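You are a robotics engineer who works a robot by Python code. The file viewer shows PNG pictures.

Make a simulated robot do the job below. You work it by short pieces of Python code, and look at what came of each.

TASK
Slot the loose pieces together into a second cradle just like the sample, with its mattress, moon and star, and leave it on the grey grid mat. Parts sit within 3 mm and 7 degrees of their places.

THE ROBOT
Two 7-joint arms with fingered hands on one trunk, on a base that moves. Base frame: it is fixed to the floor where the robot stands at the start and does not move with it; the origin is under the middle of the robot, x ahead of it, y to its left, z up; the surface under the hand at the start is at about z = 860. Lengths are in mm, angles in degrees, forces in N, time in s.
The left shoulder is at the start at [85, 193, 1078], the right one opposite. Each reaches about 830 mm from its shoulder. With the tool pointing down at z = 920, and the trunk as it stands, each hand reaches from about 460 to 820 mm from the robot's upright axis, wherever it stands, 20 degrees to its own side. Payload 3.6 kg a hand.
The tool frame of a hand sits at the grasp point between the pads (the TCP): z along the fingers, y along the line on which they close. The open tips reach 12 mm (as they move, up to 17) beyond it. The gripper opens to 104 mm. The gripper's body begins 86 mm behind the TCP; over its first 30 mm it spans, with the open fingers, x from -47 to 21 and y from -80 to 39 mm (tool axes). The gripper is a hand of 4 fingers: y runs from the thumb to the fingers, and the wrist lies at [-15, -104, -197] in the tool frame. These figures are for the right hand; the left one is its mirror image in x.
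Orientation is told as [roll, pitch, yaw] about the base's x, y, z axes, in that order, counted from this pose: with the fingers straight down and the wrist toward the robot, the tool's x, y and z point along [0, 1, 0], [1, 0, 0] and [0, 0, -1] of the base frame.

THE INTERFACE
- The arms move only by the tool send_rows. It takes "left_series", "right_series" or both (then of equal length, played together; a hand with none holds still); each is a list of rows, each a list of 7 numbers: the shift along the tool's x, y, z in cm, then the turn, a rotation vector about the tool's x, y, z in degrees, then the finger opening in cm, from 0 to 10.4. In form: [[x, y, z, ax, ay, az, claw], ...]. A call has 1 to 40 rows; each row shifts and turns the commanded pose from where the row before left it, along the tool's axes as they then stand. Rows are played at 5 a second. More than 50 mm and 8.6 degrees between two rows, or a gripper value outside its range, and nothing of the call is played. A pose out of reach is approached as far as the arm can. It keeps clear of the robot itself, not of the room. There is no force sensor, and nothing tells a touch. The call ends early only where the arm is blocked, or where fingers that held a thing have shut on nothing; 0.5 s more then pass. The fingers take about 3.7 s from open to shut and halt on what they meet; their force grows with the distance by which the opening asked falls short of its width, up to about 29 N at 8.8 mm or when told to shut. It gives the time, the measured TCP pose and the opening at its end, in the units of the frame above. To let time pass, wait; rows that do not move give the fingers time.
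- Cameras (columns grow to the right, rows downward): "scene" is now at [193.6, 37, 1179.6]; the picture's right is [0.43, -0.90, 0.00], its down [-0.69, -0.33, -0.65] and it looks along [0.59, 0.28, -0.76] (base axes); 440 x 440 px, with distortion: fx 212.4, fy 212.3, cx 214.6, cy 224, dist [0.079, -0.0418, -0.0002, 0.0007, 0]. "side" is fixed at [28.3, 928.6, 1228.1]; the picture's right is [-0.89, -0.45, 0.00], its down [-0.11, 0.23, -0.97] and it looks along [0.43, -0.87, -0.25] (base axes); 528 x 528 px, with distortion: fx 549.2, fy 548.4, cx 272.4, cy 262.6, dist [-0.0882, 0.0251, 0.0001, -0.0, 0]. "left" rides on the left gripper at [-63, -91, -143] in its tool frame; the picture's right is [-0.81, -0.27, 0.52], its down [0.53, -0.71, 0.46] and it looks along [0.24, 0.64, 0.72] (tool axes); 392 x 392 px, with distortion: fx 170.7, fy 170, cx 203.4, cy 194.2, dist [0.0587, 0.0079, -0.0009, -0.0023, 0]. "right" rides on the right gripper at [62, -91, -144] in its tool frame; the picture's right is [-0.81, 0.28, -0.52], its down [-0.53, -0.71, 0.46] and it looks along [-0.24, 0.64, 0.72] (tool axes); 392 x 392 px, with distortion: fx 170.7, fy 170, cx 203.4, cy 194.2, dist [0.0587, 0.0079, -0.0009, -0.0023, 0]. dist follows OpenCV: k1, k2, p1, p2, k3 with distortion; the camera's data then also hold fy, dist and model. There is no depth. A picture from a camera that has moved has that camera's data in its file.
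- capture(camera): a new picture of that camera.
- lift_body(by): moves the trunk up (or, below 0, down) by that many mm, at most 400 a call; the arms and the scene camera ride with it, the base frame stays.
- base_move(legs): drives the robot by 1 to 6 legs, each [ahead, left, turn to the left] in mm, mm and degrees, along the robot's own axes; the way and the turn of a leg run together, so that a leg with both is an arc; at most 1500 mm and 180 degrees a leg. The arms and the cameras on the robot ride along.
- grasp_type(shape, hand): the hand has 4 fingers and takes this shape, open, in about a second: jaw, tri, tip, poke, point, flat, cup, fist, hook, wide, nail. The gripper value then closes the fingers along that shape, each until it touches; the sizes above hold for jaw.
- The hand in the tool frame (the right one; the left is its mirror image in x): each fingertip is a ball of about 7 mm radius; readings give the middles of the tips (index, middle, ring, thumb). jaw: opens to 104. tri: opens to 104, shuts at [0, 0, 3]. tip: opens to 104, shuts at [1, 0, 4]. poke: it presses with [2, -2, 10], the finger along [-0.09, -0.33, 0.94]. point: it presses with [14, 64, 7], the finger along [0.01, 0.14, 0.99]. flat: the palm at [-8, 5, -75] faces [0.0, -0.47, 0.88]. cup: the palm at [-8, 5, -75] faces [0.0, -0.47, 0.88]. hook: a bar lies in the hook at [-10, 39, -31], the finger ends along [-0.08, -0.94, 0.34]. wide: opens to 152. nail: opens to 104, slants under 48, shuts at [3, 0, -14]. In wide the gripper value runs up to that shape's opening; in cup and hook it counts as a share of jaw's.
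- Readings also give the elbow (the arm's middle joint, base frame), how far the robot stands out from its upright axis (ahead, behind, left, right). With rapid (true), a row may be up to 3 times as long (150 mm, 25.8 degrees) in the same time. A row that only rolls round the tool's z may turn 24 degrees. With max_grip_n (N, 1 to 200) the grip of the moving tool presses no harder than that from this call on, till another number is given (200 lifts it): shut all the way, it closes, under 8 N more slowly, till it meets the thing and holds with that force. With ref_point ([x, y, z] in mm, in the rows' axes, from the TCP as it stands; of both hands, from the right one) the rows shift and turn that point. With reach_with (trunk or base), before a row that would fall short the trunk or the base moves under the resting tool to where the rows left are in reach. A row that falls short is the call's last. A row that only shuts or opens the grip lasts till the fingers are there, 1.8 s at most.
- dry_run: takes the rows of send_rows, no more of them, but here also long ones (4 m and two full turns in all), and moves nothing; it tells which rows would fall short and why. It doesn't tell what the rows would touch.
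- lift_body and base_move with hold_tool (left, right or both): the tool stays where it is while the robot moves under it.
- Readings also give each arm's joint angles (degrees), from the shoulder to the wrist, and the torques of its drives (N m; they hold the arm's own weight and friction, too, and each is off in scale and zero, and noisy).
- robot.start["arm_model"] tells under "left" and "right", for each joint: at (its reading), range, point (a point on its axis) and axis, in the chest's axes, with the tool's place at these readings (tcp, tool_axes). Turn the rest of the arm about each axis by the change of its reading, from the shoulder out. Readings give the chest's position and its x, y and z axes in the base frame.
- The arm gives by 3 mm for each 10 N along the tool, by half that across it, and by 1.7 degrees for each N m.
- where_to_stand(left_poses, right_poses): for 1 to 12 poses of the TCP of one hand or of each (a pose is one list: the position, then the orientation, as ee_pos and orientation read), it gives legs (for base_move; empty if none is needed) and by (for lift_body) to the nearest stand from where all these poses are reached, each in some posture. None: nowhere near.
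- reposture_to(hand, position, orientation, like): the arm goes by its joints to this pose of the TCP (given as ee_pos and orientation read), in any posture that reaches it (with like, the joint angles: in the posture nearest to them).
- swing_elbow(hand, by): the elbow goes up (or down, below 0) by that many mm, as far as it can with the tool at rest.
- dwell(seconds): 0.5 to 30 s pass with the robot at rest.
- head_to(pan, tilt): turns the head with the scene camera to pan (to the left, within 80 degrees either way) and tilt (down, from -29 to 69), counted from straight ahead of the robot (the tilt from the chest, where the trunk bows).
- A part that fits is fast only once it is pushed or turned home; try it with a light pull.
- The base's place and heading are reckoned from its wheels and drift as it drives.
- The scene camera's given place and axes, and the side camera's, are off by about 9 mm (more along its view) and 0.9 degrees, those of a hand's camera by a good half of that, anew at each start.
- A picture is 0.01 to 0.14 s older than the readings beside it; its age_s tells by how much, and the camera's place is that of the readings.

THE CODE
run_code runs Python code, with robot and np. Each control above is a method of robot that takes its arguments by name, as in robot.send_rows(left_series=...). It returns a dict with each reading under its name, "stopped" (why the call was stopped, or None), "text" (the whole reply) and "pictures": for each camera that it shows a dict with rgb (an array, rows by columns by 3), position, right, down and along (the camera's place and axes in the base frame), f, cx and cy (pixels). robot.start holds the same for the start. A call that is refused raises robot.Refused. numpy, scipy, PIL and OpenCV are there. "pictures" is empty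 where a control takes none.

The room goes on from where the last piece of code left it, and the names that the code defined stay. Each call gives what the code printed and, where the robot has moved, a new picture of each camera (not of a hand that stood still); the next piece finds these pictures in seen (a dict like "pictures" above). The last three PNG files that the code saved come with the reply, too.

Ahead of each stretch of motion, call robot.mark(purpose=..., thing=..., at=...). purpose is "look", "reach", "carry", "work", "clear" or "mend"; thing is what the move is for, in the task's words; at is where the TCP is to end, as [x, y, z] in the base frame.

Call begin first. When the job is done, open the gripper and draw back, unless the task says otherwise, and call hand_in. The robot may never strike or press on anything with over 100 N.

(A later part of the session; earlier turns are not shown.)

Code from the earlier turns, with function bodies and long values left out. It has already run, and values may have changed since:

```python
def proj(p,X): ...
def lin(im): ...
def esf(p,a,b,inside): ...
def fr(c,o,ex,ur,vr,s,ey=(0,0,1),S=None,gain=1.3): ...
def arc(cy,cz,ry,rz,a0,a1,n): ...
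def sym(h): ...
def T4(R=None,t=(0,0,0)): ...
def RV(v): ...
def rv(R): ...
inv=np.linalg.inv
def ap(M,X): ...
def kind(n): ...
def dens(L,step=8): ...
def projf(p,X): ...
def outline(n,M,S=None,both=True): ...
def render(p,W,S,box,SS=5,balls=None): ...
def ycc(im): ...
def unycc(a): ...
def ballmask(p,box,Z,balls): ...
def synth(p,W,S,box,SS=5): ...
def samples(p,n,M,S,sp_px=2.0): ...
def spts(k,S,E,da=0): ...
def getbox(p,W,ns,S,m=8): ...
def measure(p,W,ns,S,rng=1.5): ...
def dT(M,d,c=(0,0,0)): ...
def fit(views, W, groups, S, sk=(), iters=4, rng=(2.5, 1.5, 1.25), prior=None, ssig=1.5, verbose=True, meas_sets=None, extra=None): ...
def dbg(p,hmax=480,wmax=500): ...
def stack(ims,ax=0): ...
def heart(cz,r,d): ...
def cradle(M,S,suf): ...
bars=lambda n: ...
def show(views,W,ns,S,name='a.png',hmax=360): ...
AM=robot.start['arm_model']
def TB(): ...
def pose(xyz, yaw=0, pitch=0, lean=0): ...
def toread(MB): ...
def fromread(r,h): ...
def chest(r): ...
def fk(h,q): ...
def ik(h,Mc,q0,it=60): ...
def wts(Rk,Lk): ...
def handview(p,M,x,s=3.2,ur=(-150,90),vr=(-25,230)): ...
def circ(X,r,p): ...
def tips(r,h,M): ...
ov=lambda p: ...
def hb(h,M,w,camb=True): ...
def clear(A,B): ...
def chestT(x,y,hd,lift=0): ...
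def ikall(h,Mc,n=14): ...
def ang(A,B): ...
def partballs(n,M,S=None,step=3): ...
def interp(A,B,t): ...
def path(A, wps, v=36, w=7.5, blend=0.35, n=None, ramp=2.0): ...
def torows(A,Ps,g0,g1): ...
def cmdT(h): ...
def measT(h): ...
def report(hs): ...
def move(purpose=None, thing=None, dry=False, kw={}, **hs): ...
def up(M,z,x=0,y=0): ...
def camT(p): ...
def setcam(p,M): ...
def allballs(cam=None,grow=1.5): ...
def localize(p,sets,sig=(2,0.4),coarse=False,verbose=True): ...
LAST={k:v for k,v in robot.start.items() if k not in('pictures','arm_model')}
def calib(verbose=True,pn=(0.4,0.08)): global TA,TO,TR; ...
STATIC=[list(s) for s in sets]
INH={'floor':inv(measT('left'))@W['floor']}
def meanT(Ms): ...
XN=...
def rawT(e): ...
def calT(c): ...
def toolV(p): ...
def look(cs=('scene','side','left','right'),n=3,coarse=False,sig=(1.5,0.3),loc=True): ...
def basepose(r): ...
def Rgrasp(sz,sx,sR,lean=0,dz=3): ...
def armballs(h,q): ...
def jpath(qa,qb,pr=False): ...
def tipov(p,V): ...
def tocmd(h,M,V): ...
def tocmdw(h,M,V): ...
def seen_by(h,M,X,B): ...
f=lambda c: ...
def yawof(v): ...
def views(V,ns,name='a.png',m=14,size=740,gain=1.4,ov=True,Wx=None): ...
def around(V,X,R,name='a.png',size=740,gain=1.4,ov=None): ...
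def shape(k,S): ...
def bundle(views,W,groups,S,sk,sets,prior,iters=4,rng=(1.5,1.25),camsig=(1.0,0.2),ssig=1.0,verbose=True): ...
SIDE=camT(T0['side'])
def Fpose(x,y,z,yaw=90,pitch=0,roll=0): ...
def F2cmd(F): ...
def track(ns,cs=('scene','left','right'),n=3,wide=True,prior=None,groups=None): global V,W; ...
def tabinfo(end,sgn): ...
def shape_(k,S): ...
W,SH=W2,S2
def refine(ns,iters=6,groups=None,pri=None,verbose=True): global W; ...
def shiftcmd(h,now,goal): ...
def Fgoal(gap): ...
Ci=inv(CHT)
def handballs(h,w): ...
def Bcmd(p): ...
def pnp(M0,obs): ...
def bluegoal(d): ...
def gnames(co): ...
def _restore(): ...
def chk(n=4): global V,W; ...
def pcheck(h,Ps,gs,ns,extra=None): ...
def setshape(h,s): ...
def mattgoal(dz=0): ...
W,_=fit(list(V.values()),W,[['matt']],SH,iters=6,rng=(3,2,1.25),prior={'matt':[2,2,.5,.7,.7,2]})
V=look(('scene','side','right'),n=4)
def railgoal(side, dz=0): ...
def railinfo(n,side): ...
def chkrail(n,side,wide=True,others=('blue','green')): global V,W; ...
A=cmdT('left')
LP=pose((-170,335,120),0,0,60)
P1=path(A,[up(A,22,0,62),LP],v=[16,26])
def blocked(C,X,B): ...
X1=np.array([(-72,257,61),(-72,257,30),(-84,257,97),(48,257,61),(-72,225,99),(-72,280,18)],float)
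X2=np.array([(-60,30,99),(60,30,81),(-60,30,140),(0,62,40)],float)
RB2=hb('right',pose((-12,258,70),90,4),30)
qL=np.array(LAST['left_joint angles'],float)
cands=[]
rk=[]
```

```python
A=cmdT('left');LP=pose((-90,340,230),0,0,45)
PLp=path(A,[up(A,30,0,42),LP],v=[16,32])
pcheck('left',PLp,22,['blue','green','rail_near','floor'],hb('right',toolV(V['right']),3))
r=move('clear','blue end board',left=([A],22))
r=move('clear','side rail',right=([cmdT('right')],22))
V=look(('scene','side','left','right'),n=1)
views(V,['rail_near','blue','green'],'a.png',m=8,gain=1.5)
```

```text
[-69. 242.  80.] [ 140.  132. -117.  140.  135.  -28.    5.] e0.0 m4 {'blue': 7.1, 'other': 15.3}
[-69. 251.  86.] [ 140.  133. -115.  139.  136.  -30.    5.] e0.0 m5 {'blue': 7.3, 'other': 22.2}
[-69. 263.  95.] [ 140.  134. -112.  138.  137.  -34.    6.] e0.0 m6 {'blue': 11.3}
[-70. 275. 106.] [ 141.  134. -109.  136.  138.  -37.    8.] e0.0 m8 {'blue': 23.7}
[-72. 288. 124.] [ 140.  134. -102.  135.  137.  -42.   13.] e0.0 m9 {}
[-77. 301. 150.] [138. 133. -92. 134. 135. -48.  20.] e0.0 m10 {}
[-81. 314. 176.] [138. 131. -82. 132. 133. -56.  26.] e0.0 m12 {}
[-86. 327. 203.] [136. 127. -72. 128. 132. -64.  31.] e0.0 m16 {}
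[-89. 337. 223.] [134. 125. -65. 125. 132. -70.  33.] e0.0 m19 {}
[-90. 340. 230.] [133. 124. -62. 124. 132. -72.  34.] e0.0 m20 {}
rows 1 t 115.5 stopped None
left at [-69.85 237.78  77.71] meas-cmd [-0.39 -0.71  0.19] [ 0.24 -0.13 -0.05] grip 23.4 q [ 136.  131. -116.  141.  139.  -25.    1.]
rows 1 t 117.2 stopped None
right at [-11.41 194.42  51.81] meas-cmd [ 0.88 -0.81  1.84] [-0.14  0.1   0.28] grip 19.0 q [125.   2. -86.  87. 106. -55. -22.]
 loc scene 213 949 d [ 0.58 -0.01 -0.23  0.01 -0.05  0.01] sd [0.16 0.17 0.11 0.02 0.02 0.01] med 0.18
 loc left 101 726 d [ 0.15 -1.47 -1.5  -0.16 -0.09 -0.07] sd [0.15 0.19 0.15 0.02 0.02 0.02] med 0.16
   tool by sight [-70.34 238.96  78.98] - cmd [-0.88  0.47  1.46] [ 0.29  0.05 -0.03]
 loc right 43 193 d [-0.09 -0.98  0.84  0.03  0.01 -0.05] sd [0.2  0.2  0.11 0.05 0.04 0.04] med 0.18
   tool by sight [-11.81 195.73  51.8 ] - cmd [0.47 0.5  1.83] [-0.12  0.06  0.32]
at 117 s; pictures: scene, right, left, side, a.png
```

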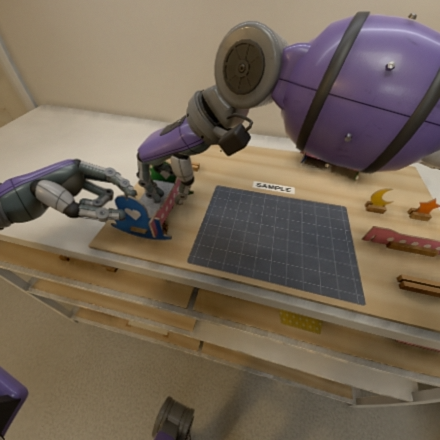

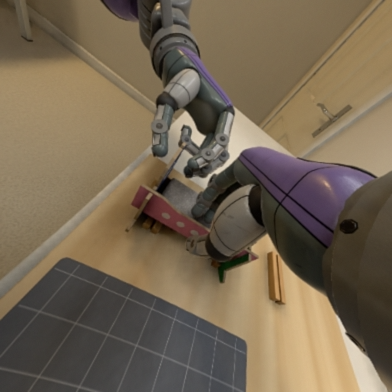

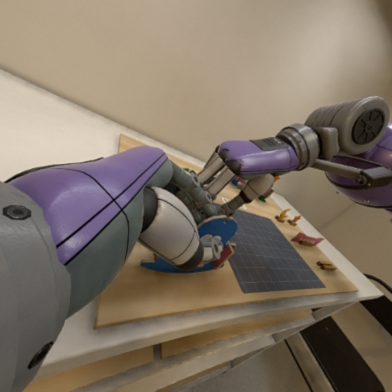

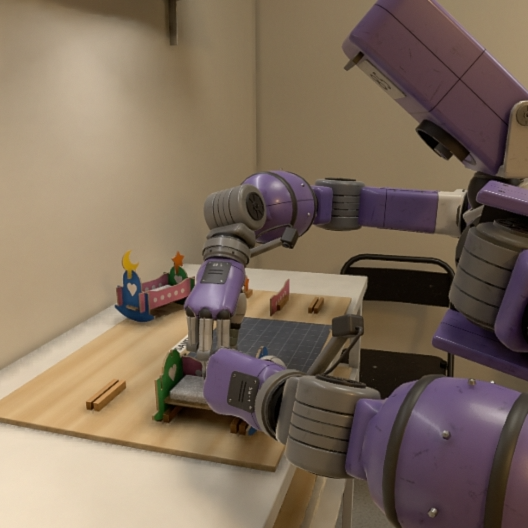

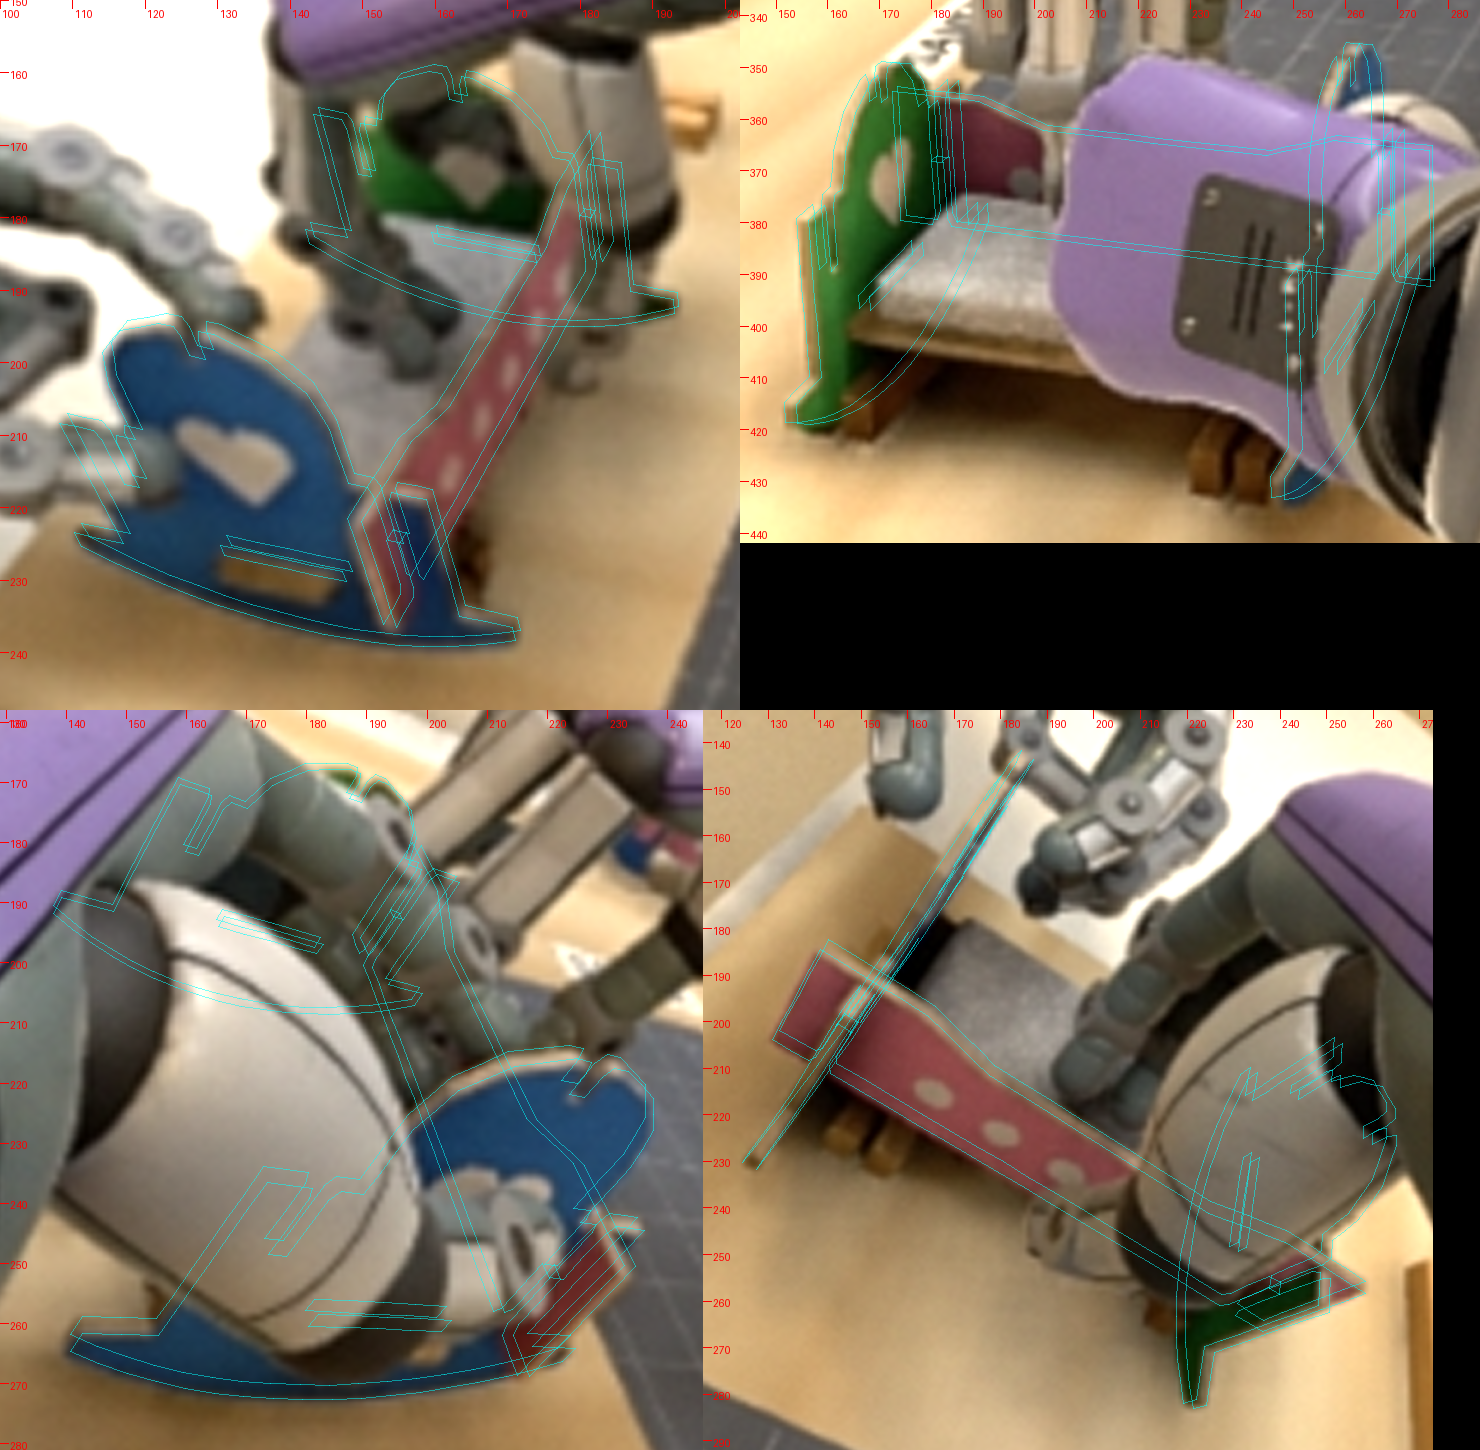

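```python
A=cmdT('right')
RG=pose((W['rail_far'][0,3]-0.5,W['rail_far'][1,3]+0.5,26),0,3.5,0)
P1=path(A,[up(A,26,0,-1),pose((-8,120,84),82,3),pose((5,-30,85),42,3),pose((19,-195,72),4,3.5),up(RG,23)],v=[14,30,42,42,20],w=8)
pcheck('right',P1,20,['blue','green','rail_near','matt','rail_far','moon','star'])
r=move('reach','second side rail',right=(P1,22),left=(PLp,22))
V=look(('scene','side','left','right'),n=4,coarse=True)
W,_=fit(list(V.values()),W,[['blue'],['green'],['rail_near']],SH,iters=4,rng=(3,2,1.25),verbose=False)
refine(['rail_far','rail_near','matt','blue','green','floor'],pri={'matt':[1,1,.7,.5,.5,1],'floor':[.7,.7,.7,.5,.5,.5]})
railinfo('rail_near',-1)
print(LAST['right_fingertips']);tp=tips(LAST,'right',toolV(V['right']));print('in rail',ap(inv(W['rail_far']),tp))
views(V,['rail_near','blue','green','matt','floor'],'a.png',m=8,gain=1.3)
```

```text
[-12. 195.  53.] [114.   0. -73.  87.  93. -67. -19.] e0.0 m23 {'green': 21.0, 'rail_near': 6.7, 'matt': 5.3}
[-12. 195.  64.] [115.   0. -72.  87.  94. -67. -18.] e0.0 m23 {'rail_near': 7.4, 'matt': 15.7}
[-12. 187.  75.] [116.   1. -71.  88.  94. -68. -17.] e0.0 m24 {'rail_near': 10.7}
[-10. 161.  80.] [116.   6. -70.  93.  93. -69. -13.] e0.0 m29 {'rail_near': 16.6}
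[ -9. 131.  83.] [116.  11. -70.  98.  91. -70.  -9.] e0.0 m34 {}
[ -6. 102.  84.] [116.  16. -69. 103.  88. -70.  -2.] e0.0 m39 {}
[-4. 72. 84.] [116.  22. -69. 109.  85. -70.   6.] e0.0 m35 {}
[-1. 42. 85.] [116.  27. -69. 113.  82. -70.  13.] e0.0 m31 {}
[ 1. 13. 85.] [116.  32. -69. 117.  78. -71.  21.] e0.0 m27 {}
[  4. -18.  84.] [117.  37. -69. 120.  76. -72.  27.] e0.0 m24 {}
[  7. -50.  83.] [117.  42. -69. 123.  73. -73.  33.] e0.0 m21 {}
[ 10. -84.  81.] [117.  46. -69. 125.  71. -74.  38.] e0.0 m19 {}
[  13. -118.   78.] [116.  51. -69. 126.  68. -75.  43.] e0.0 m18 {}
[  15. -153.   75.] [116.  55. -69. 127.  66. -76.  47.] e0.0 m17 {}
[  18. -186.   72.] [115.  58. -69. 127.  63. -78.  51.] e0.0 m17 {}
[  20. -207.   62.] [113.  61. -69. 127.  61. -77.  53.] e0.0 m17 {'rail_far': 23.7}
[  22. -218.   52.] [111.  62. -69. 126.  59. -76.  53.] e0.0 m18 {'rail_far': 16.4}
[  22. -221.   49.] [111.  62. -69. 126.  59. -76.  53.] e0.0 m18 {'rail_far': 14.4}
rows 18 t 121.2 stopped None
right at [  23.47 -222.3    51.71] meas-cmd [ 1.3  -0.85  2.71] [0.3  0.1  0.17] grip 19.0 q [ 138.   63. -100.  126.   63.  -64.   59.]
left at [-90.25 339.37 230.91] meas-cmd [-0.25 -0.63  0.91] [ 0.1  -0.3  -0.15] grip 23.5 q [119. 128. -57. 124. 139. -64.  26.]
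 loc scene 235 1802 d [ 0.42  0.1  -0.22  0.03 -0.03  0.  ] sd [0.1  0.1  0.07 0.01 0.01 0.01] med 0.17
 loc left 201 1129 d [ 0.58  0.09  0.23 -0.1  -0.02 -0.11] sd [0.2  0.28 0.19 0.03 0.02 0.02] med 0.15
   tool by sight [-90.59 338.8  230.63] - cmd [-0.59 -1.2   0.63] [ 0.07 -0.16 -0.08]
 loc right 75 1557 d [-1.29  0.16  0.52 -0.11 -0.06 -0.08] sd [0.1  0.06 0.04 0.01 0.02 0.01] med 0.16
   tool by sight [  23.08 -221.51   50.38] - cmd [ 0.92 -0.06  1.38] [0.26 0.24 0.2 ]
   [('scene', 234, 702, 0.07), ('side', 150, 863, 0.08), ('left', 202, 478, 0.08), ('right', 75, 129, 0.08)] last 0.03
   rail_far t [  22.83 -221.71   -0.22] rv [ 0.22 -0.38  0.21] d [ 0.16  0.25  0.13 -0.09 -0.42  0.05] sd [0.13 0.1  0.19 0.18 0.24 0.1 ]
   rail_near t [-11.98 193.63  25.54] rv [-0.54  0.54 89.5 ] d [-0.12 -0.02 -0.05 -0.02 -0.02  0.03] sd [0.07 0.12 0.06 0.25 0.07 0.07]
   matt t [-11.62 225.52  33.81] rv [ 69.26 -69.24  69.54] d [ 0.28  0.4   0.29 -0.68  0.49  0.2 ] sd [0.14 0.16 0.11 0.13 0.16 0.22]
   blue t [-71.44 226.35  -0.02] rv [ 0.16 -0.26 -0.38] d [ 0.   -0.01 -0.05 -0.07 -0.05 -0.08] sd [0.07 0.19 0.09 0.16 0.05 0.07]
   green t [ 47.91 225.51   0.12] rv [ 0.02  0.14 -0.03] d [ 0.06  0.03  0.02 -0.05 -0.19 -0.01] sd [0.14 0.17 0.09 0.17 0.13 0.13]
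   floor t [-11.7  226.11  26.11] rv [ 69.24 -69.42  68.92] d [-0.17  0.67 -0.31 -0.21 -0.48  0.17] sd [0.16 0.26 0.2  0.32 0.15 0.22]
  rail mouth in blue [ -0.21  -0.22 -35.71] rail up-axis tilt (x,y) [0.26 0.85] yaw -0.1
  rail mouth in green [  0.07  -0.48 -35.91] rail up-axis tilt (x,y) [-0.14  0.71] yaw -0.5
[[8.4, 18.3, 4.2], [-8.9, 18.2, 5.8], [-25.7, -6.6, -54.1], [0.4, -18.9, 3.3]]
in rail [[ 19.13   8.83  47.21]
 [ 19.11  -8.46  45.59]
 [ -8.7  -25.3  104.15]
 [-18.07   0.84  46.22]]
at 121 s; pictures: scene, right, left, side, a.png
```

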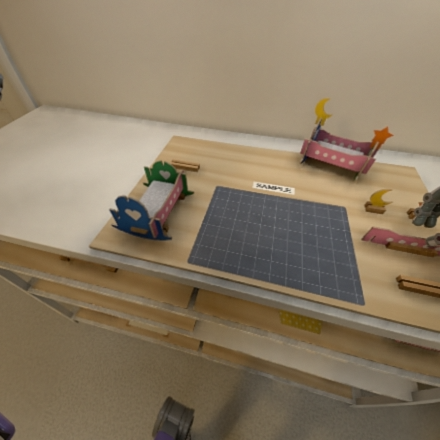

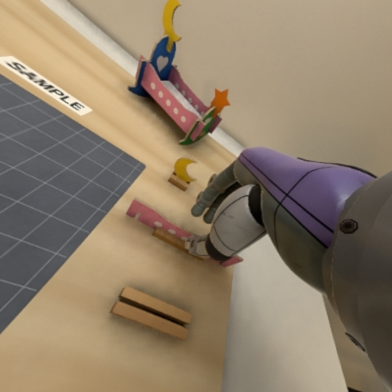

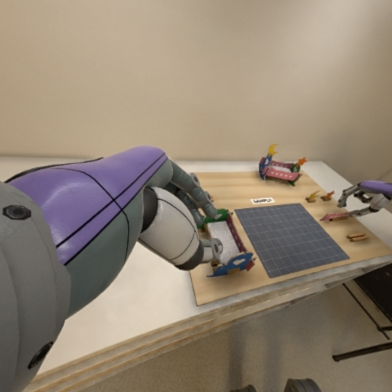

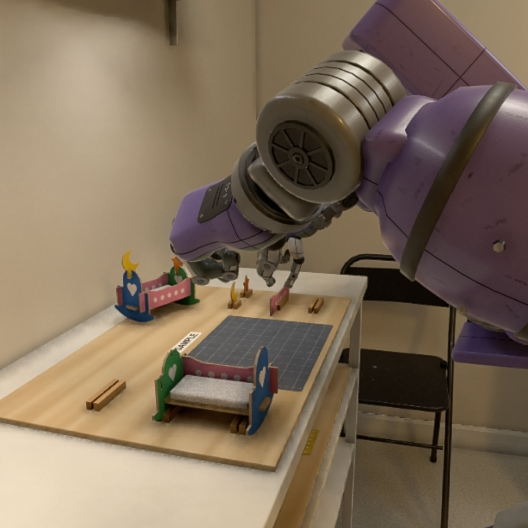

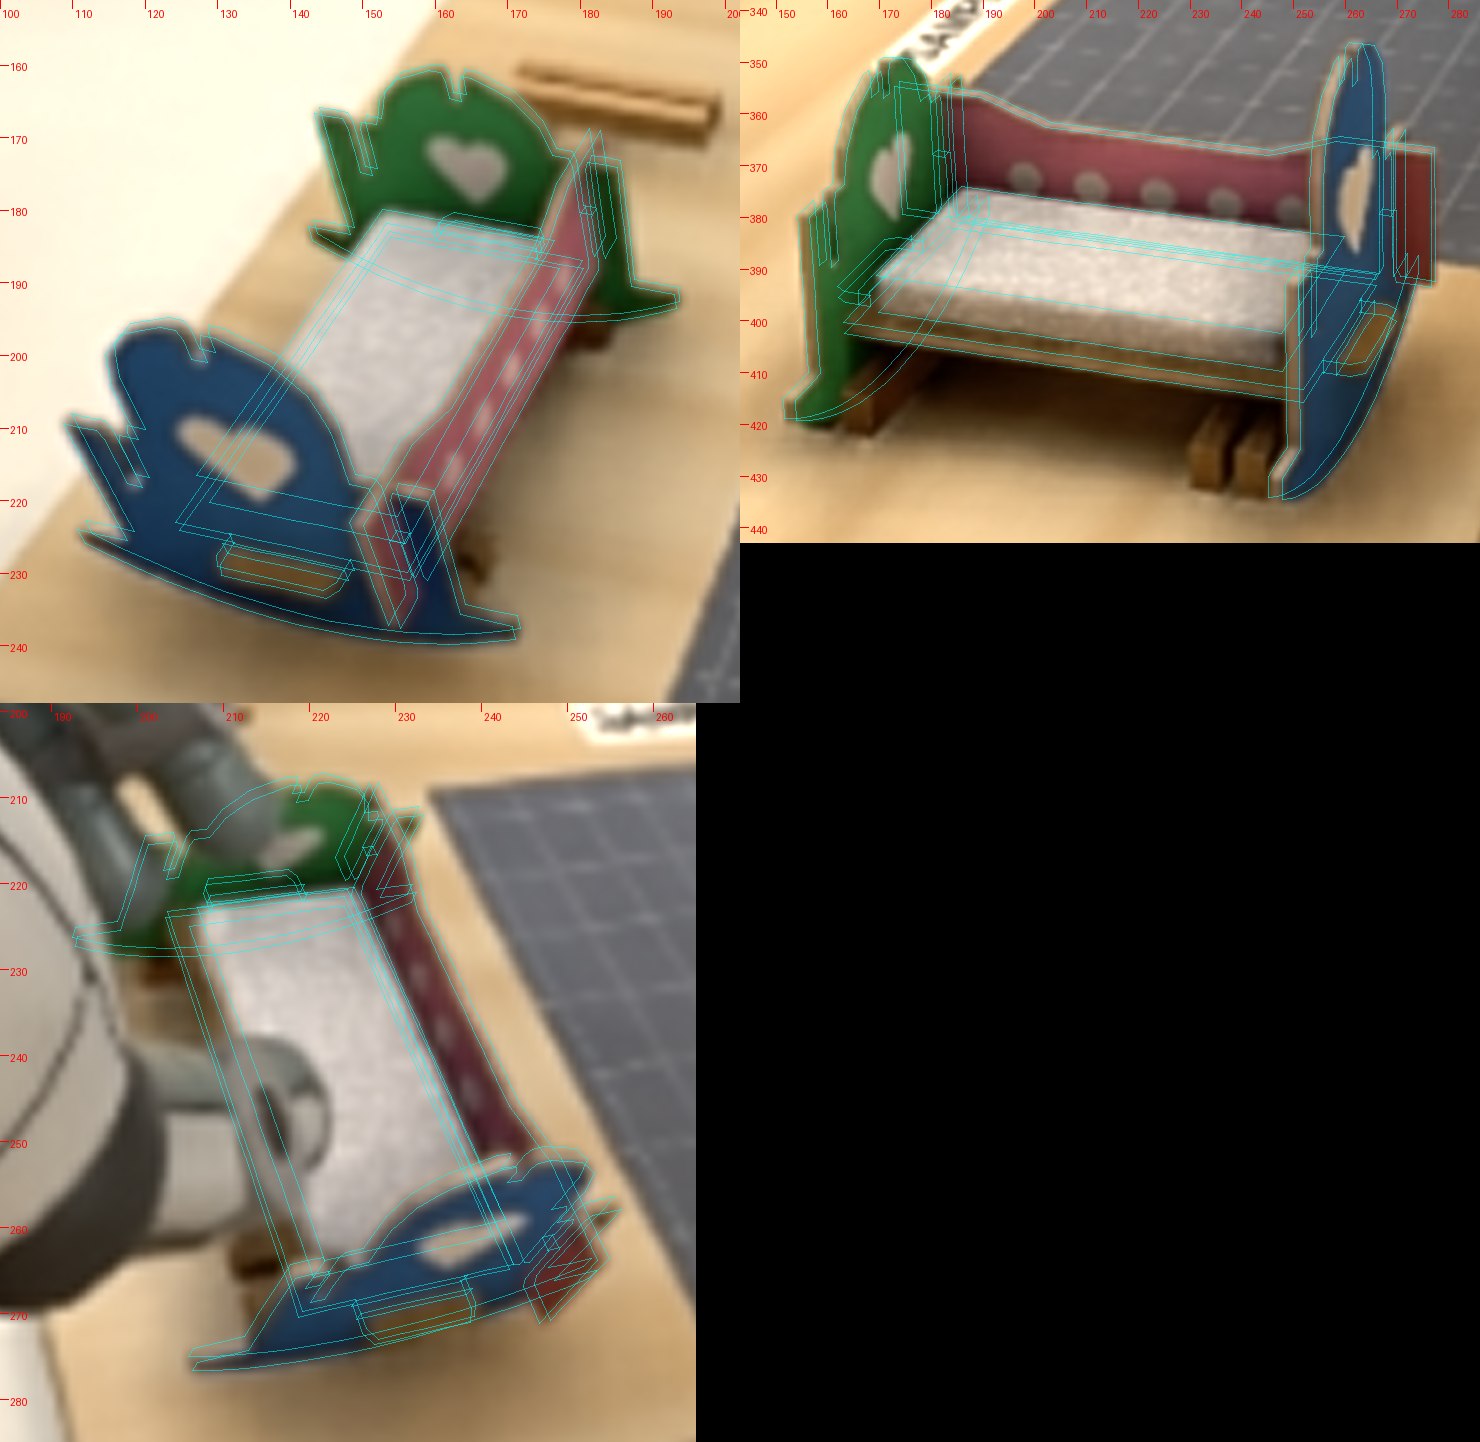

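```python
RG=W['rail_far']@pose((1.2,0,26.6),0,4,0)
A=cmdT('right');Mg=up(tocmdw('right',RG,V),-0.3,-0.8)
r=move('reach','second side rail',right=(path(A,[Mg],n=4),15))
r=move('reach','second side rail',right=([Mg],0),kw=dict(max_grip_n=6))
for s in STATIC:
    if 'rail_far' in s: s.remove('rail_far')
V=look(('scene','side','right'),n=4)
refine(['rail_far'])
print(LAST['right_fingertips']);tp=tips(LAST,'right',toolV(V['right']));print('in rail',ap(inv(W['rail_far']),tp))
INH['rail_far']=inv(toolV(V['right']))@W['rail_far']
LB=hb('left',measT('left'),23)
Mr=up(railgoal(1,9),0,0,5)@inv(INH['rail_far']);Mr=up(Mr,-0.5,-0.4,0);print(Mr[:3,3])
A=cmdT('right')
P1=path(A,[up(A,18),pose((18,-195,80),3,4),pose((0,-30,135),46,4),up(Mr,50,0,-115),up(Mr,50,0,-3),up(Mr,22,0,3),Mr],v=[8,24,40,36,26,14,12],w=7.5)
pcheck('right',P1,3,['blue','green','rail_near','moon'],LB)
for M in P1:
    B_=partballs('rail_far',M@INH['rail_far'],step=5)
    print([round(float(clear(B_,partballs(n,W[n],step=4))),1) for n in('blue','green','moon','star')],round(float(clear(B_,LB)),1))
```

```text
rows 4 t 122.4 stopped None
right at [  22.77 -223.29   25.61] meas-cmd [ 0.69 -1.49  0.77] [ 0.24 -0.1   0.15] grip 13.8 q [ 134.   64. -101.  127.   56.  -62.   62.]
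rows 1 t 123.9 stopped None
right at [  22.85 -223.4    25.61] meas-cmd [ 0.77 -1.61  0.77] [ 0.24 -0.1   0.15] grip 0.0 q [ 134.   64. -101.  127.   56.  -62.   62.]
 loc scene 236 1640 d [ 0.55 -0.04 -0.29  0.02 -0.05  0.01] sd [0.1  0.11 0.07 0.01 0.01 0.01] med 0.18
 loc right 53 1443 d [-1.31 -0.43  0.25  0.06  0.06 -0.1 ] sd [0.12 0.08 0.05 0.01 0.03 0.01] med 0.24
   tool by sight [  23.23 -222.28   25.16] - cmd [ 1.15 -0.48  0.33] [ 0.14 -0.16  0.22]
   [('scene', 235, 101, 0.08), ('side', 146, 59, 0.11), ('right', 68, 127, 0.07)] last 0.02
   rail_far t [  22.68 -221.59    0.51] rv [-0.13 -0.85  0.53] d [-0.14  0.12  0.73 -0.36 -0.47  0.32] sd [0.28 0.1  0.36 0.29 0.24 0.23]
[[9.3, 6.3, 5.2], [-8.1, 6.4, 4.5], [-24.8, -6.7, -60.4], [0.5, -7.2, 3.2]]
in rail [[  7.64   9.27  19.93]
 [  7.59  -8.13  20.57]
 [ -9.92 -24.96  84.39]
 [ -6.01   0.55  20.99]]
[-12.12 263.63  94.63]
[  22. -222.   27.] [108.  63. -71. 127.  54. -73.  55.] e0.0 m17 {}
[  22. -222.   33.] [107.  63. -68. 127.  55. -74.  54.] e0.0 m17 {}
[  22. -221.   41.] [108.  63. -68. 127.  56. -75.  54.] e0.0 m17 {}
[  21. -212.   57.] [112.  61. -69. 127.  59. -77.  54.] e0.0 m17 {}
[  18. -196.   76.] [116.  60. -69. 127.  62. -78.  53.] e0.0 m17 {}
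[  15. -172.   88.] [118.  57. -69. 127.  66. -78.  50.] e0.0 m17 {}
[  12. -143.   97.] [119.  54. -68. 127.  69. -77.  45.] e0.0 m17 {}
[   9. -114.  107.] [119.  51. -67. 126.  73. -76.  41.] e0.0 m18 {}
[  6. -86. 116.] [120.  47. -66. 124.  76. -75.  36.] e0.0 m20 {}
[  3. -57. 125.] [121.  42. -65. 122.  80. -75.  30.] e0.0 m22 {}
[  0. -27. 131.] [121.  38. -65. 119.  83. -74.  25.] e0.0 m25 {}
[ -2.   3. 136.] [121.  33. -65. 116.  86. -74.  19.] e0.0 m28 {}
[ -4.  33. 138.] [121.  27. -64. 112.  88. -73.  13.] e0.0 m32 {}
[ -6.  64. 140.] [121.  22. -64. 107.  91. -73.   6.] e0.0 m37 {}
[ -8.  95. 142.] [121.  16. -65. 102.  94. -74.  -1.] e0.0 m39 {}
[-10. 125. 143.] [122.  10. -65.  96.  96. -74.  -7.] e0.0 m33 {}
[-12. 154. 144.] [123.   5. -66.  91.  98. -74. -12.] e0.0 m28 {}
[-12. 181. 145.] [124.   0. -67.  86.  99. -73. -14.] e0.0 m23 {}
[-12. 207. 145.] [125.  -4. -68.  82.  98. -72. -14.] e0.0 m19 {}
[-12. 233. 145.] [127.  -8. -69.  78.  98. -70. -14.] e0.0 m15 {}
[-12. 255. 143.] [128. -12. -71.  74.  98. -69. -14.] e0.0 m11 {}
[-12. 263. 132.] [127. -13. -72.  73.  98. -68. -15.] e0.0 m10 {}
[-12. 266. 119.] [125. -13. -73.  73.  97. -67. -15.] e0.0 m10 {}
[-12. 265. 106.] [124. -12. -74.  74.  96. -66. -14.] e0.0 m11 {}
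[-12. 264.  98.] [123. -12. -74.  75.  95. -66. -14.] e0.0 m11 {}
[-12. 264.  95.] [123. -12. -74.  75.  94. -65. -14.] e0.0 m11 {}
[330.9, 318.1, 83.5, 82.9] 518.3
[330.9, 318.2, 83.5, 83.0] 516.1
[330.1, 317.3, 83.6, 83.1] 512.1
[320.6, 308.5, 85.1, 83.3] 497.7
[306.0, 295.3, 87.3, 83.4] 477.1
[282.2, 275.0, 86.7, 82.0] 449.5
[255.6, 253.6, 78.5, 87.1] 419.9
[231.3, 235.1, 72.5, 102.3] 391.6
[209.3, 219.7, 78.5, 125.8] 364.7
[188.7, 206.5, 95.7, 154.3] 338.9
[166.8, 192.6, 120.8, 185.9] 314.4
[145.7, 180.2, 150.9, 219.7] 291.0
[125.4, 162.9, 183.9, 255.3] 268.5
[106.2, 139.1, 219.4, 292.3] 246.9
[89.1, 111.3, 256.6, 330.4] 225.8
[74.3, 83.7, 293.5, 367.9] 204.9
[55.2, 63.5, 326.4, 401.3] 183.1
[36.1, 49.6, 354.9, 430.1] 160.4
[21.8, 38.2, 380.0, 455.5] 138.0
[17.8, 35.7, 405.1, 480.8] 116.8
[23.4, 39.8, 426.8, 502.6] 101.3
[21.0, 34.0, 432.8, 508.9] 103.1
[15.1, 25.9, 433.3, 509.6] 111.2
[11.5, 17.5, 431.3, 507.8] 121.1
[8.6, 8.7, 429.3, 505.8] 129.0
[5.8, 5.9, 428.6, 505.2] 131.6
at 124 s; pictures: scene, right, side
```

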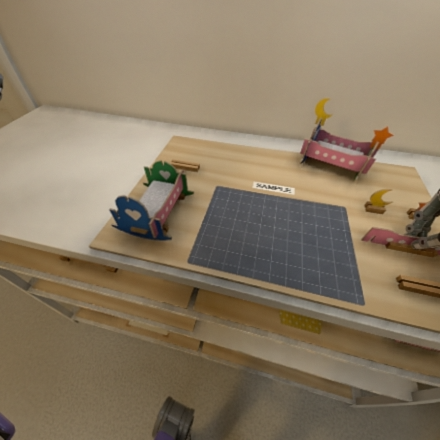

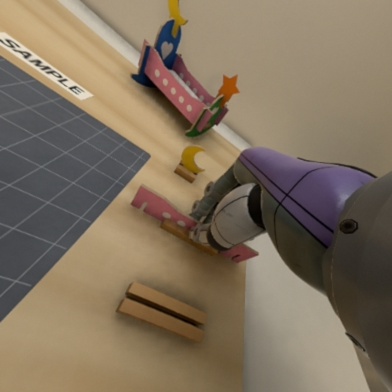

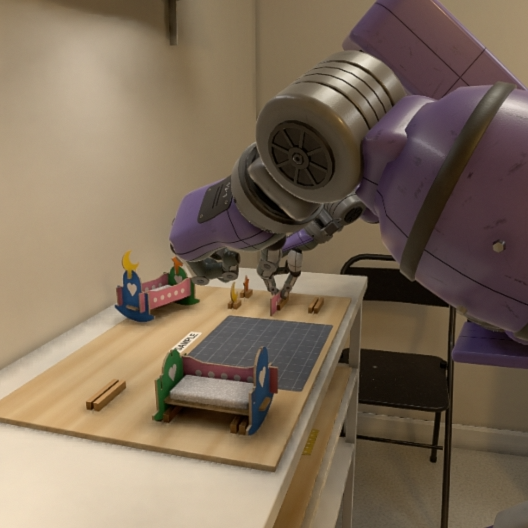

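```python
d_=robot.dry_run(right_series=torows(A,P1,0,0))['text'];print(d_)
assert d_.startswith('every row')
r=move('carry','second side rail',right=(P1,0),kw=dict(max_grip_n=6))
chkrail('rail_far',1)
views(V,['rail_far','blue','green'],'a.png',m=8,gain=1.4)
```

```text
every row is in reach
right fingertips at the last pose, as now bent (base frame): [[353.0, 439.0, 961.0], [370.0, 443.0, 962.0], [391.0, 427.0, 1026.0], [365.0, 427.0, 962.0]]
rows 26 t 129.6 stopped None
right at [-11.49 263.14  97.01] meas-cmd [ 0.63 -0.49  2.38] [ 0.37 -0.19 -0.07] grip 0.0 q [134. -10. -88.  76. 111. -53. -17.]
 loc scene 235 1447 d [ 0.48  0.02 -0.26  0.03 -0.04  0.01] sd [0.1  0.11 0.08 0.01 0.01 0.01] med 0.17
 loc left 168 342 d [ 0.62 -0.02  0.52 -0.14 -0.07 -0.06] sd [0.24 0.49 0.26 0.05 0.03 0.02] med 0.21
   tool by sight [-90.31 339.12 230.42] - cmd [-0.31 -0.88  0.42] [ 0.05 -0.16 -0.09]
 loc right 5 349 d [-1.83 -0.06  1.2   0.07  0.1  -0.03] sd [0.38 0.39 0.26 0.08 0.08 0.05] med 0.15
   tool by sight [-12.52 263.89  95.51] - cmd [-0.4   0.26  0.89] [ 0.48 -0.27 -0.06]
   [('scene', 234, 428, 0.07), ('side', 108, 468, 0.09), ('left', 169, 144, 0.09), ('right', 9, 537, 0.07)] last 0.03
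   rail_far t [-12.36 263.77  70.85] rv [ 0.12 -1.58 91.93] d [-0.29  0.23  0.2   0.18 -0.05  0.16] sd [0.04 0.07 0.05 0.13 0.05 0.06]
   blue t [-71.48 226.57   0.12] rv [ 0.31 -0.16 -0.31] d [-0.29 -0.09  0.54 -0.02 -0.05 -0.1 ] sd [0.06 0.2  0.1  0.17 0.04 0.05]
   green t [ 47.78 225.3    0.1 ] rv [-0.02  0.23 -0.07] d [-0.25 -0.16  0.09 -0.25 -0.04 -0.31] sd [0.08 0.11 0.1  0.11 0.09 0.09]
vs rigid [0.05 0.59 0.01] [ 0.5  -0.64  2.32] tips [[9.1, 5.7, 3.8], [-8.6, 7.2, 4.8], [-25.6, -4.2, -66.2], [-0.5, -8.4, 3.0]]
  rail mouth in blue [-0.83  3.66  8.19] rail up-axis tilt (x,y) [-0.74 -0.79] yaw 2.2
  rail mouth in green [-0.52  8.56 10.39] rail up-axis tilt (x,y) [-1.14 -1.11] yaw 2.0
at 130 s; pictures: scene, right, side, a.png
```

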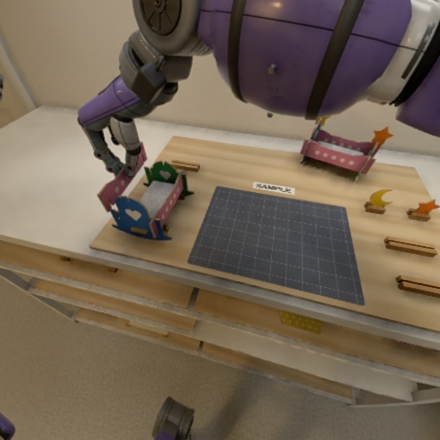

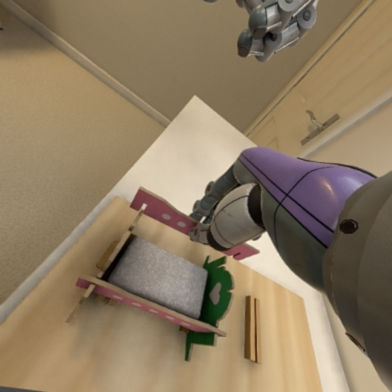

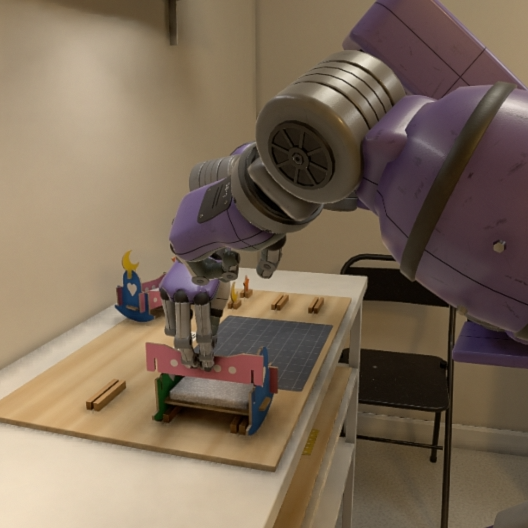

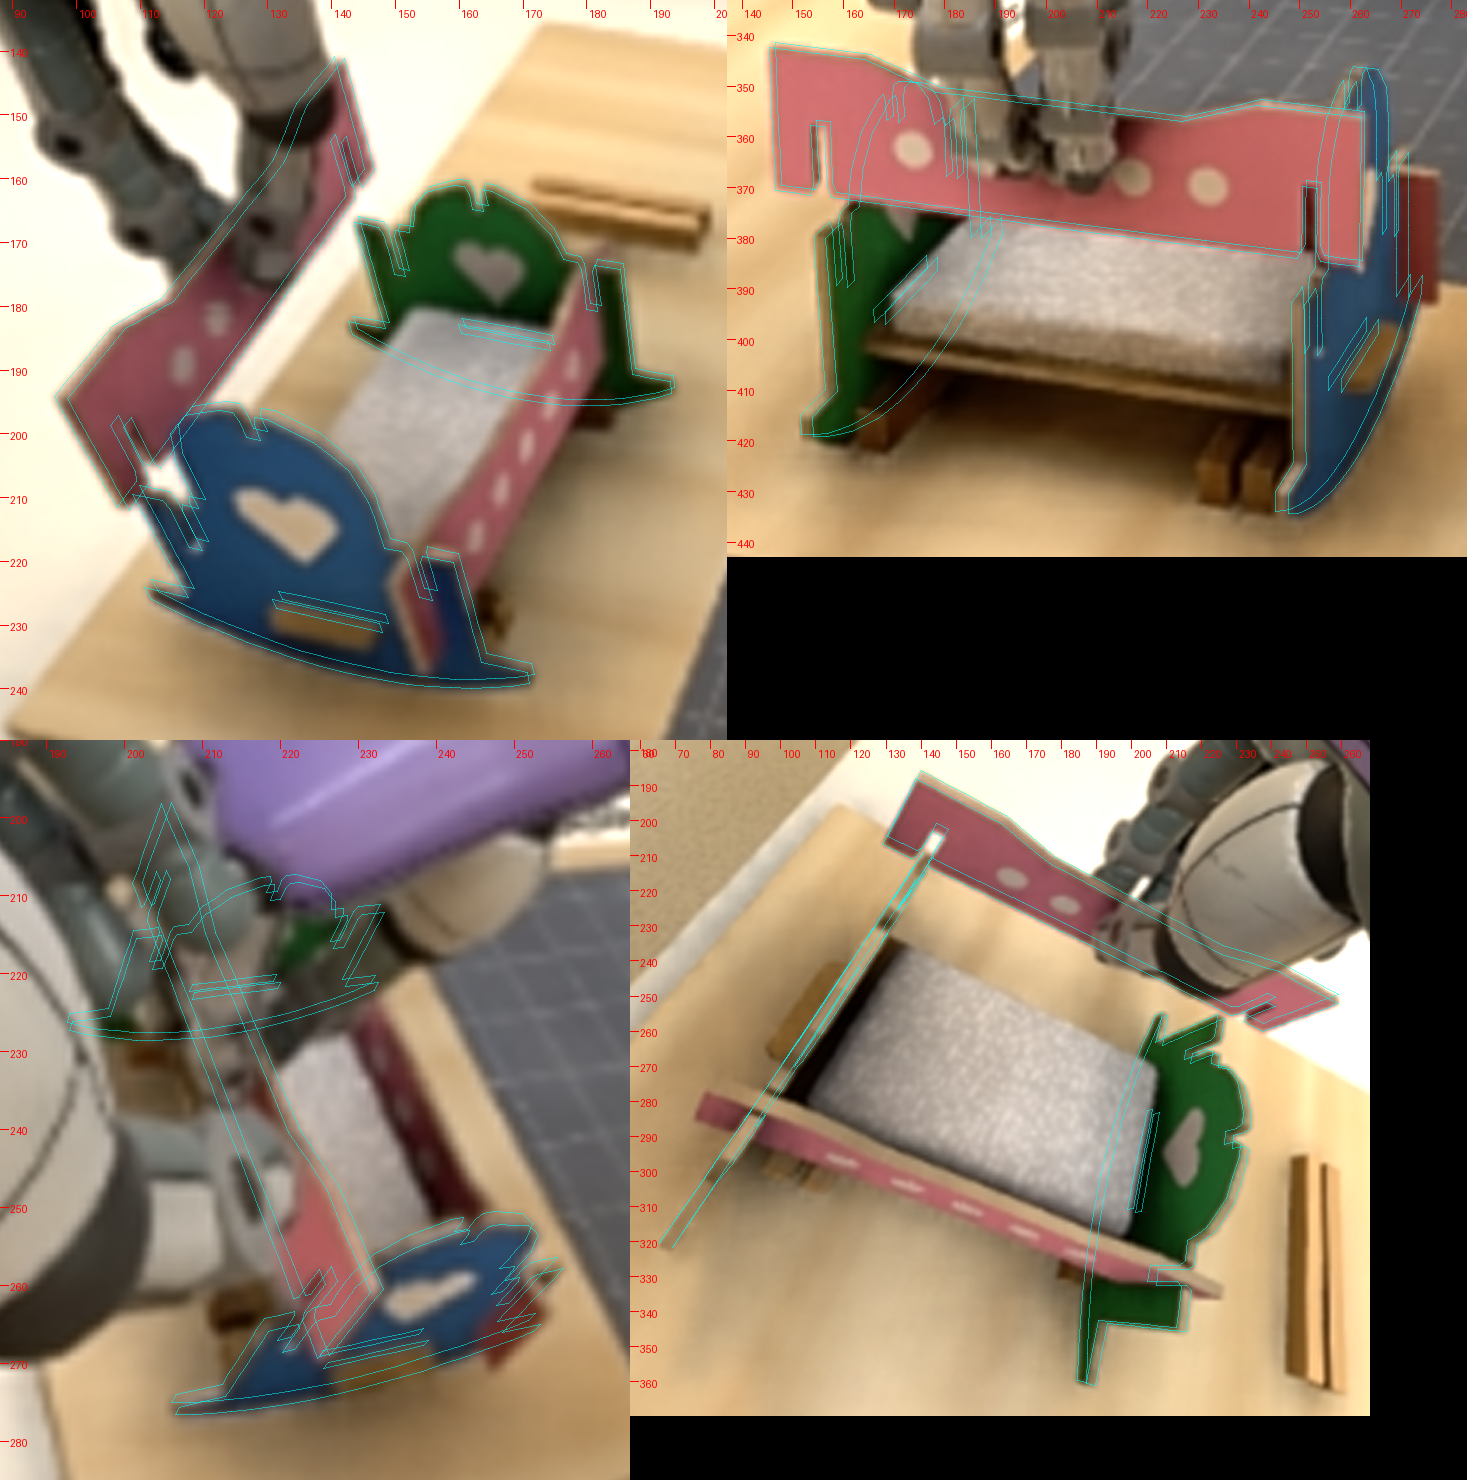

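```python
A=cmdT('right');Mg=shiftcmd('right',W['rail_far'],railgoal(1,1.5))
r=move('carry','second side rail',right=(path(A,[Mg],n=3,ramp=1),0),kw=dict(max_grip_n=6))
chkrail('rail_far',1,True)
views({c:V[c] for c in('scene','right')},['rail_far','blue','green'],'a.png',m=8,gain=1.4)
```

```text
rows 3 t 130.5 stopped None
right at [-10.61 257.07  87.81] meas-cmd [ 0.43 -0.83  0.98] [ 0.13 -0.09  0.07] grip 0.0 q [134.  -9. -89.  77. 110. -53. -14.]
 loc scene 231 1381 d [ 0.51  0.06 -0.24  0.03 -0.04  0.01] sd [0.1  0.11 0.08 0.01 0.01 0.01] med 0.18
 loc left 160 332 d [ 0.91  0.09  0.17 -0.05 -0.11 -0.  ] sd [0.24 0.51 0.26 0.05 0.03 0.02] med 0.19
   tool by sight [-90.47 338.98 230.76] - cmd [-0.47 -1.02  0.76] [ 0.09 -0.16 -0.09]
 loc right 8 295 d [ 0.12  0.12 -0.63  0.13 -0.06  0.05] sd [0.47 0.4  0.23 0.09 0.08 0.06] med 0.15
   tool by sight [-10.98 256.88  88.28] - cmd [ 0.06 -1.02  1.46] [0.22 0.01 0.13]
   [('scene', 230, 402, 0.07), ('side', 110, 460, 0.08), ('left', 160, 159, 0.1), ('right', 8, 500, 0.09)] last 0.02
   rail_far t [-11.35 256.35  63.49] rv [ 0.13  0.23 89.97] d [-0.27  0.12  0.15 -0.03 -0.05  0.17] sd [0.04 0.07 0.05 0.12 0.05 0.06]
   blue t [-71.55 226.55   0.22] rv [ 0.27 -0.14 -0.37] d [-0.14 -0.19  0.43 -0.15 -0.16 -0.13] sd [0.06 0.21 0.1  0.18 0.05 0.06]
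   green t [ 47.71 225.11   0.3 ] rv [-0.15  0.36 -0.11] d [-0.18 -0.2   0.24 -0.16 -0.07 -0.26] sd [0.09 0.11 0.12 0.12 0.1  0.09]
vs rigid [-0.45  0.26  0.06] [ 0.01 -0.09  0.23] tips [[9.1, 5.7, 3.8], [-8.6, 7.2, 4.8], [-25.6, -4.2, -66.2], [-0.5, -8.4, 3.0]]
  rail mouth in blue [ 0.16 -1.77  2.02] rail up-axis tilt (x,y) [0.37 0.33] yaw 0.3
  rail mouth in green [ 0.48 -0.86  1.69] rail up-axis tilt (x,y) [-0.13 -0.09] yaw 0.1
at 131 s; pictures: scene, right, side, a.png
```

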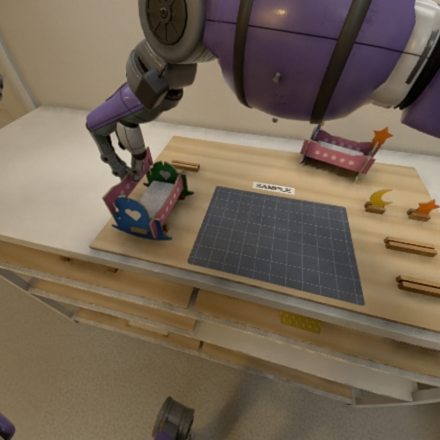

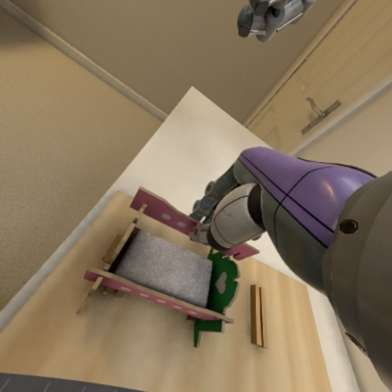

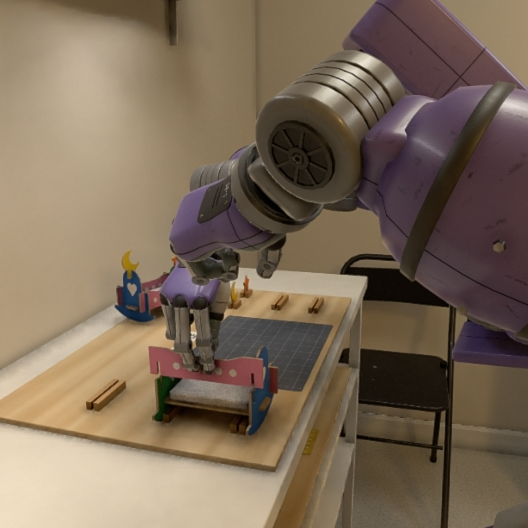

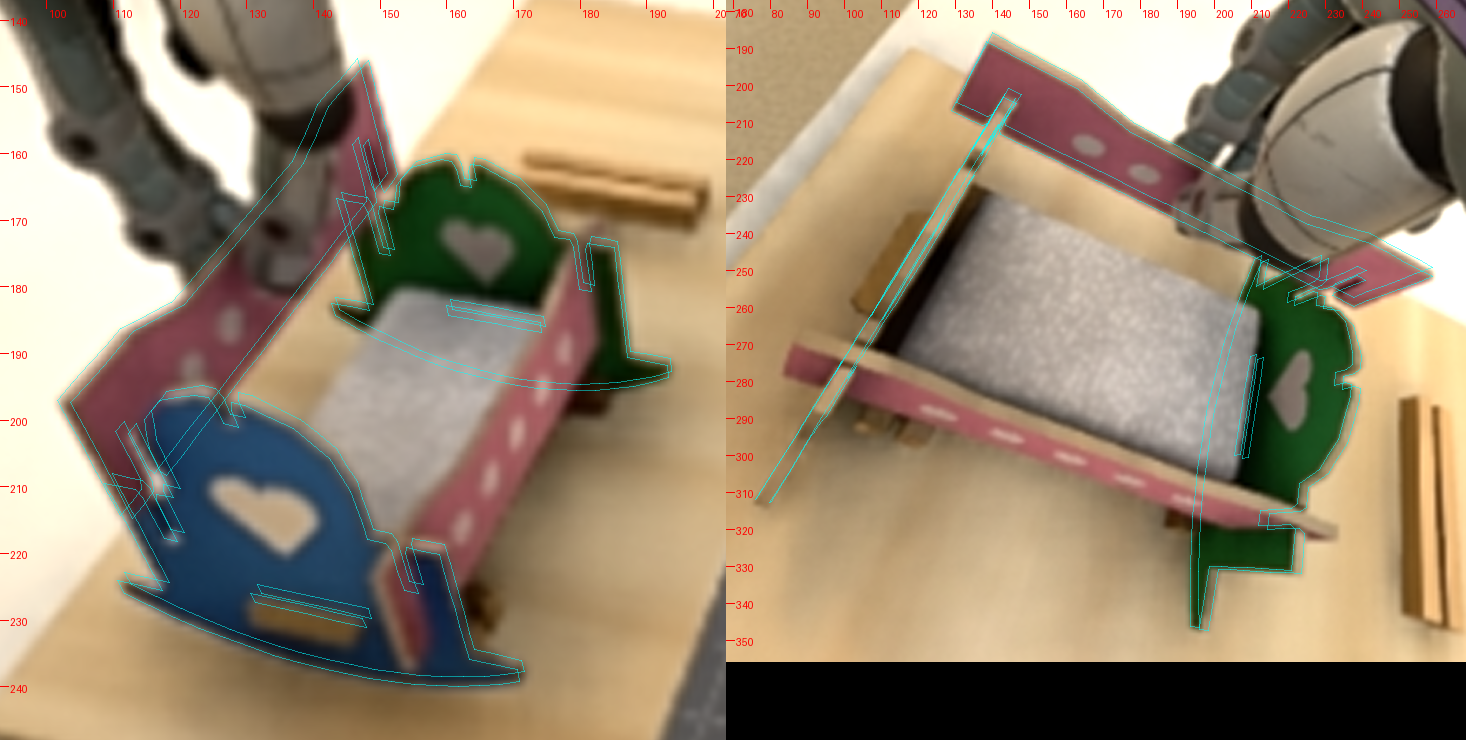

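```python
A=cmdT('right');M1=shiftcmd('right',W['rail_far'],up(railgoal(1,0.3),0,-0.1,0.1));M2=up(M1,-14.5,-0.3)
r=move('work','second side rail',right=([M1,interp(M1,M2,.17),interp(M1,M2,.45),interp(M1,M2,.8),M2],0),kw=dict(max_grip_n=6))
chkrail('rail_far',1,True)
views({c:V[c] for c in('scene','right')},['rail_far','blue','green'],'a.png',m=8,gain=1.4)
```

```text
rows 5 t 131.8 stopped None
right at [-11.21 258.2   72.11] meas-cmd [ 0.6  -1.06  1.33] [ 0.01 -0.03 -0.09] grip 0.0 q [134.  -9. -91.  78. 110. -50. -14.]
 loc scene 227 1240 d [ 0.46  0.13 -0.19  0.04 -0.04  0.01] sd [0.11 0.12 0.09 0.02 0.02 0.01] med 0.18
 loc left 150 335 d [ 0.84 -0.05  0.17 -0.08 -0.1  -0.01] sd [0.24 0.5  0.26 0.05 0.03 0.02] med 0.19
   tool by sight [-90.41 339.04 230.81] - cmd [-0.41 -0.96  0.81] [ 0.09 -0.13 -0.09]
 loc right 2 302 d [-0.32  0.31  0.16  0.21 -0.02  0.08] sd [0.5  0.42 0.26 0.1  0.09 0.05] med 0.12
   tool by sight [-11.67 258.57  71.86] - cmd [ 0.14 -0.7   1.08] [ 0.19  0.07 -0.03]
   [('scene', 228, 342, 0.06), ('side', 113, 434, 0.09), ('left', 149, 157, 0.08), ('right', 5, 540, 0.07)] last 0.03
   rail_far t [-12.23 258.06  46.93] rv [ 0.05  0.04 89.19] d [-0.39  0.16  0.2  -0.03 -0.08  0.22] sd [0.05 0.08 0.06 0.13 0.06 0.07]
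   blue t [-71.53 226.4    0.15] rv [ 0.22 -0.4  -0.18] d [-0.42 -0.08  0.84 -0.04 -0.16 -0.09] sd [0.05 0.22 0.1  0.18 0.04 0.05]
   green t [ 47.78 225.17   0.22] rv [ 0.03  0.07 -0.19] d [-0.16 -0.12  0.02 -0.16 -0.23 -0.32] sd [0.09 0.11 0.12 0.11 0.1  0.09]
vs rigid [-0.71  0.    0.02] [-0.05 -0.14 -0.18] tips [[9.1, 5.7, 3.8], [-8.6, 7.2, 4.8], [-25.6, -4.2, -66.2], [-0.5, -8.4, 3.0]]
  rail mouth in blue [ -0.48   0.79 -14.63] rail up-axis tilt (x,y) [0.46 0.22] yaw -0.6
  rail mouth in green [ -0.18   0.15 -14.72] rail up-axis tilt (x,y) [-0.01  0.02] yaw -0.6
at 132 s; pictures: scene, right, side, a.png
```

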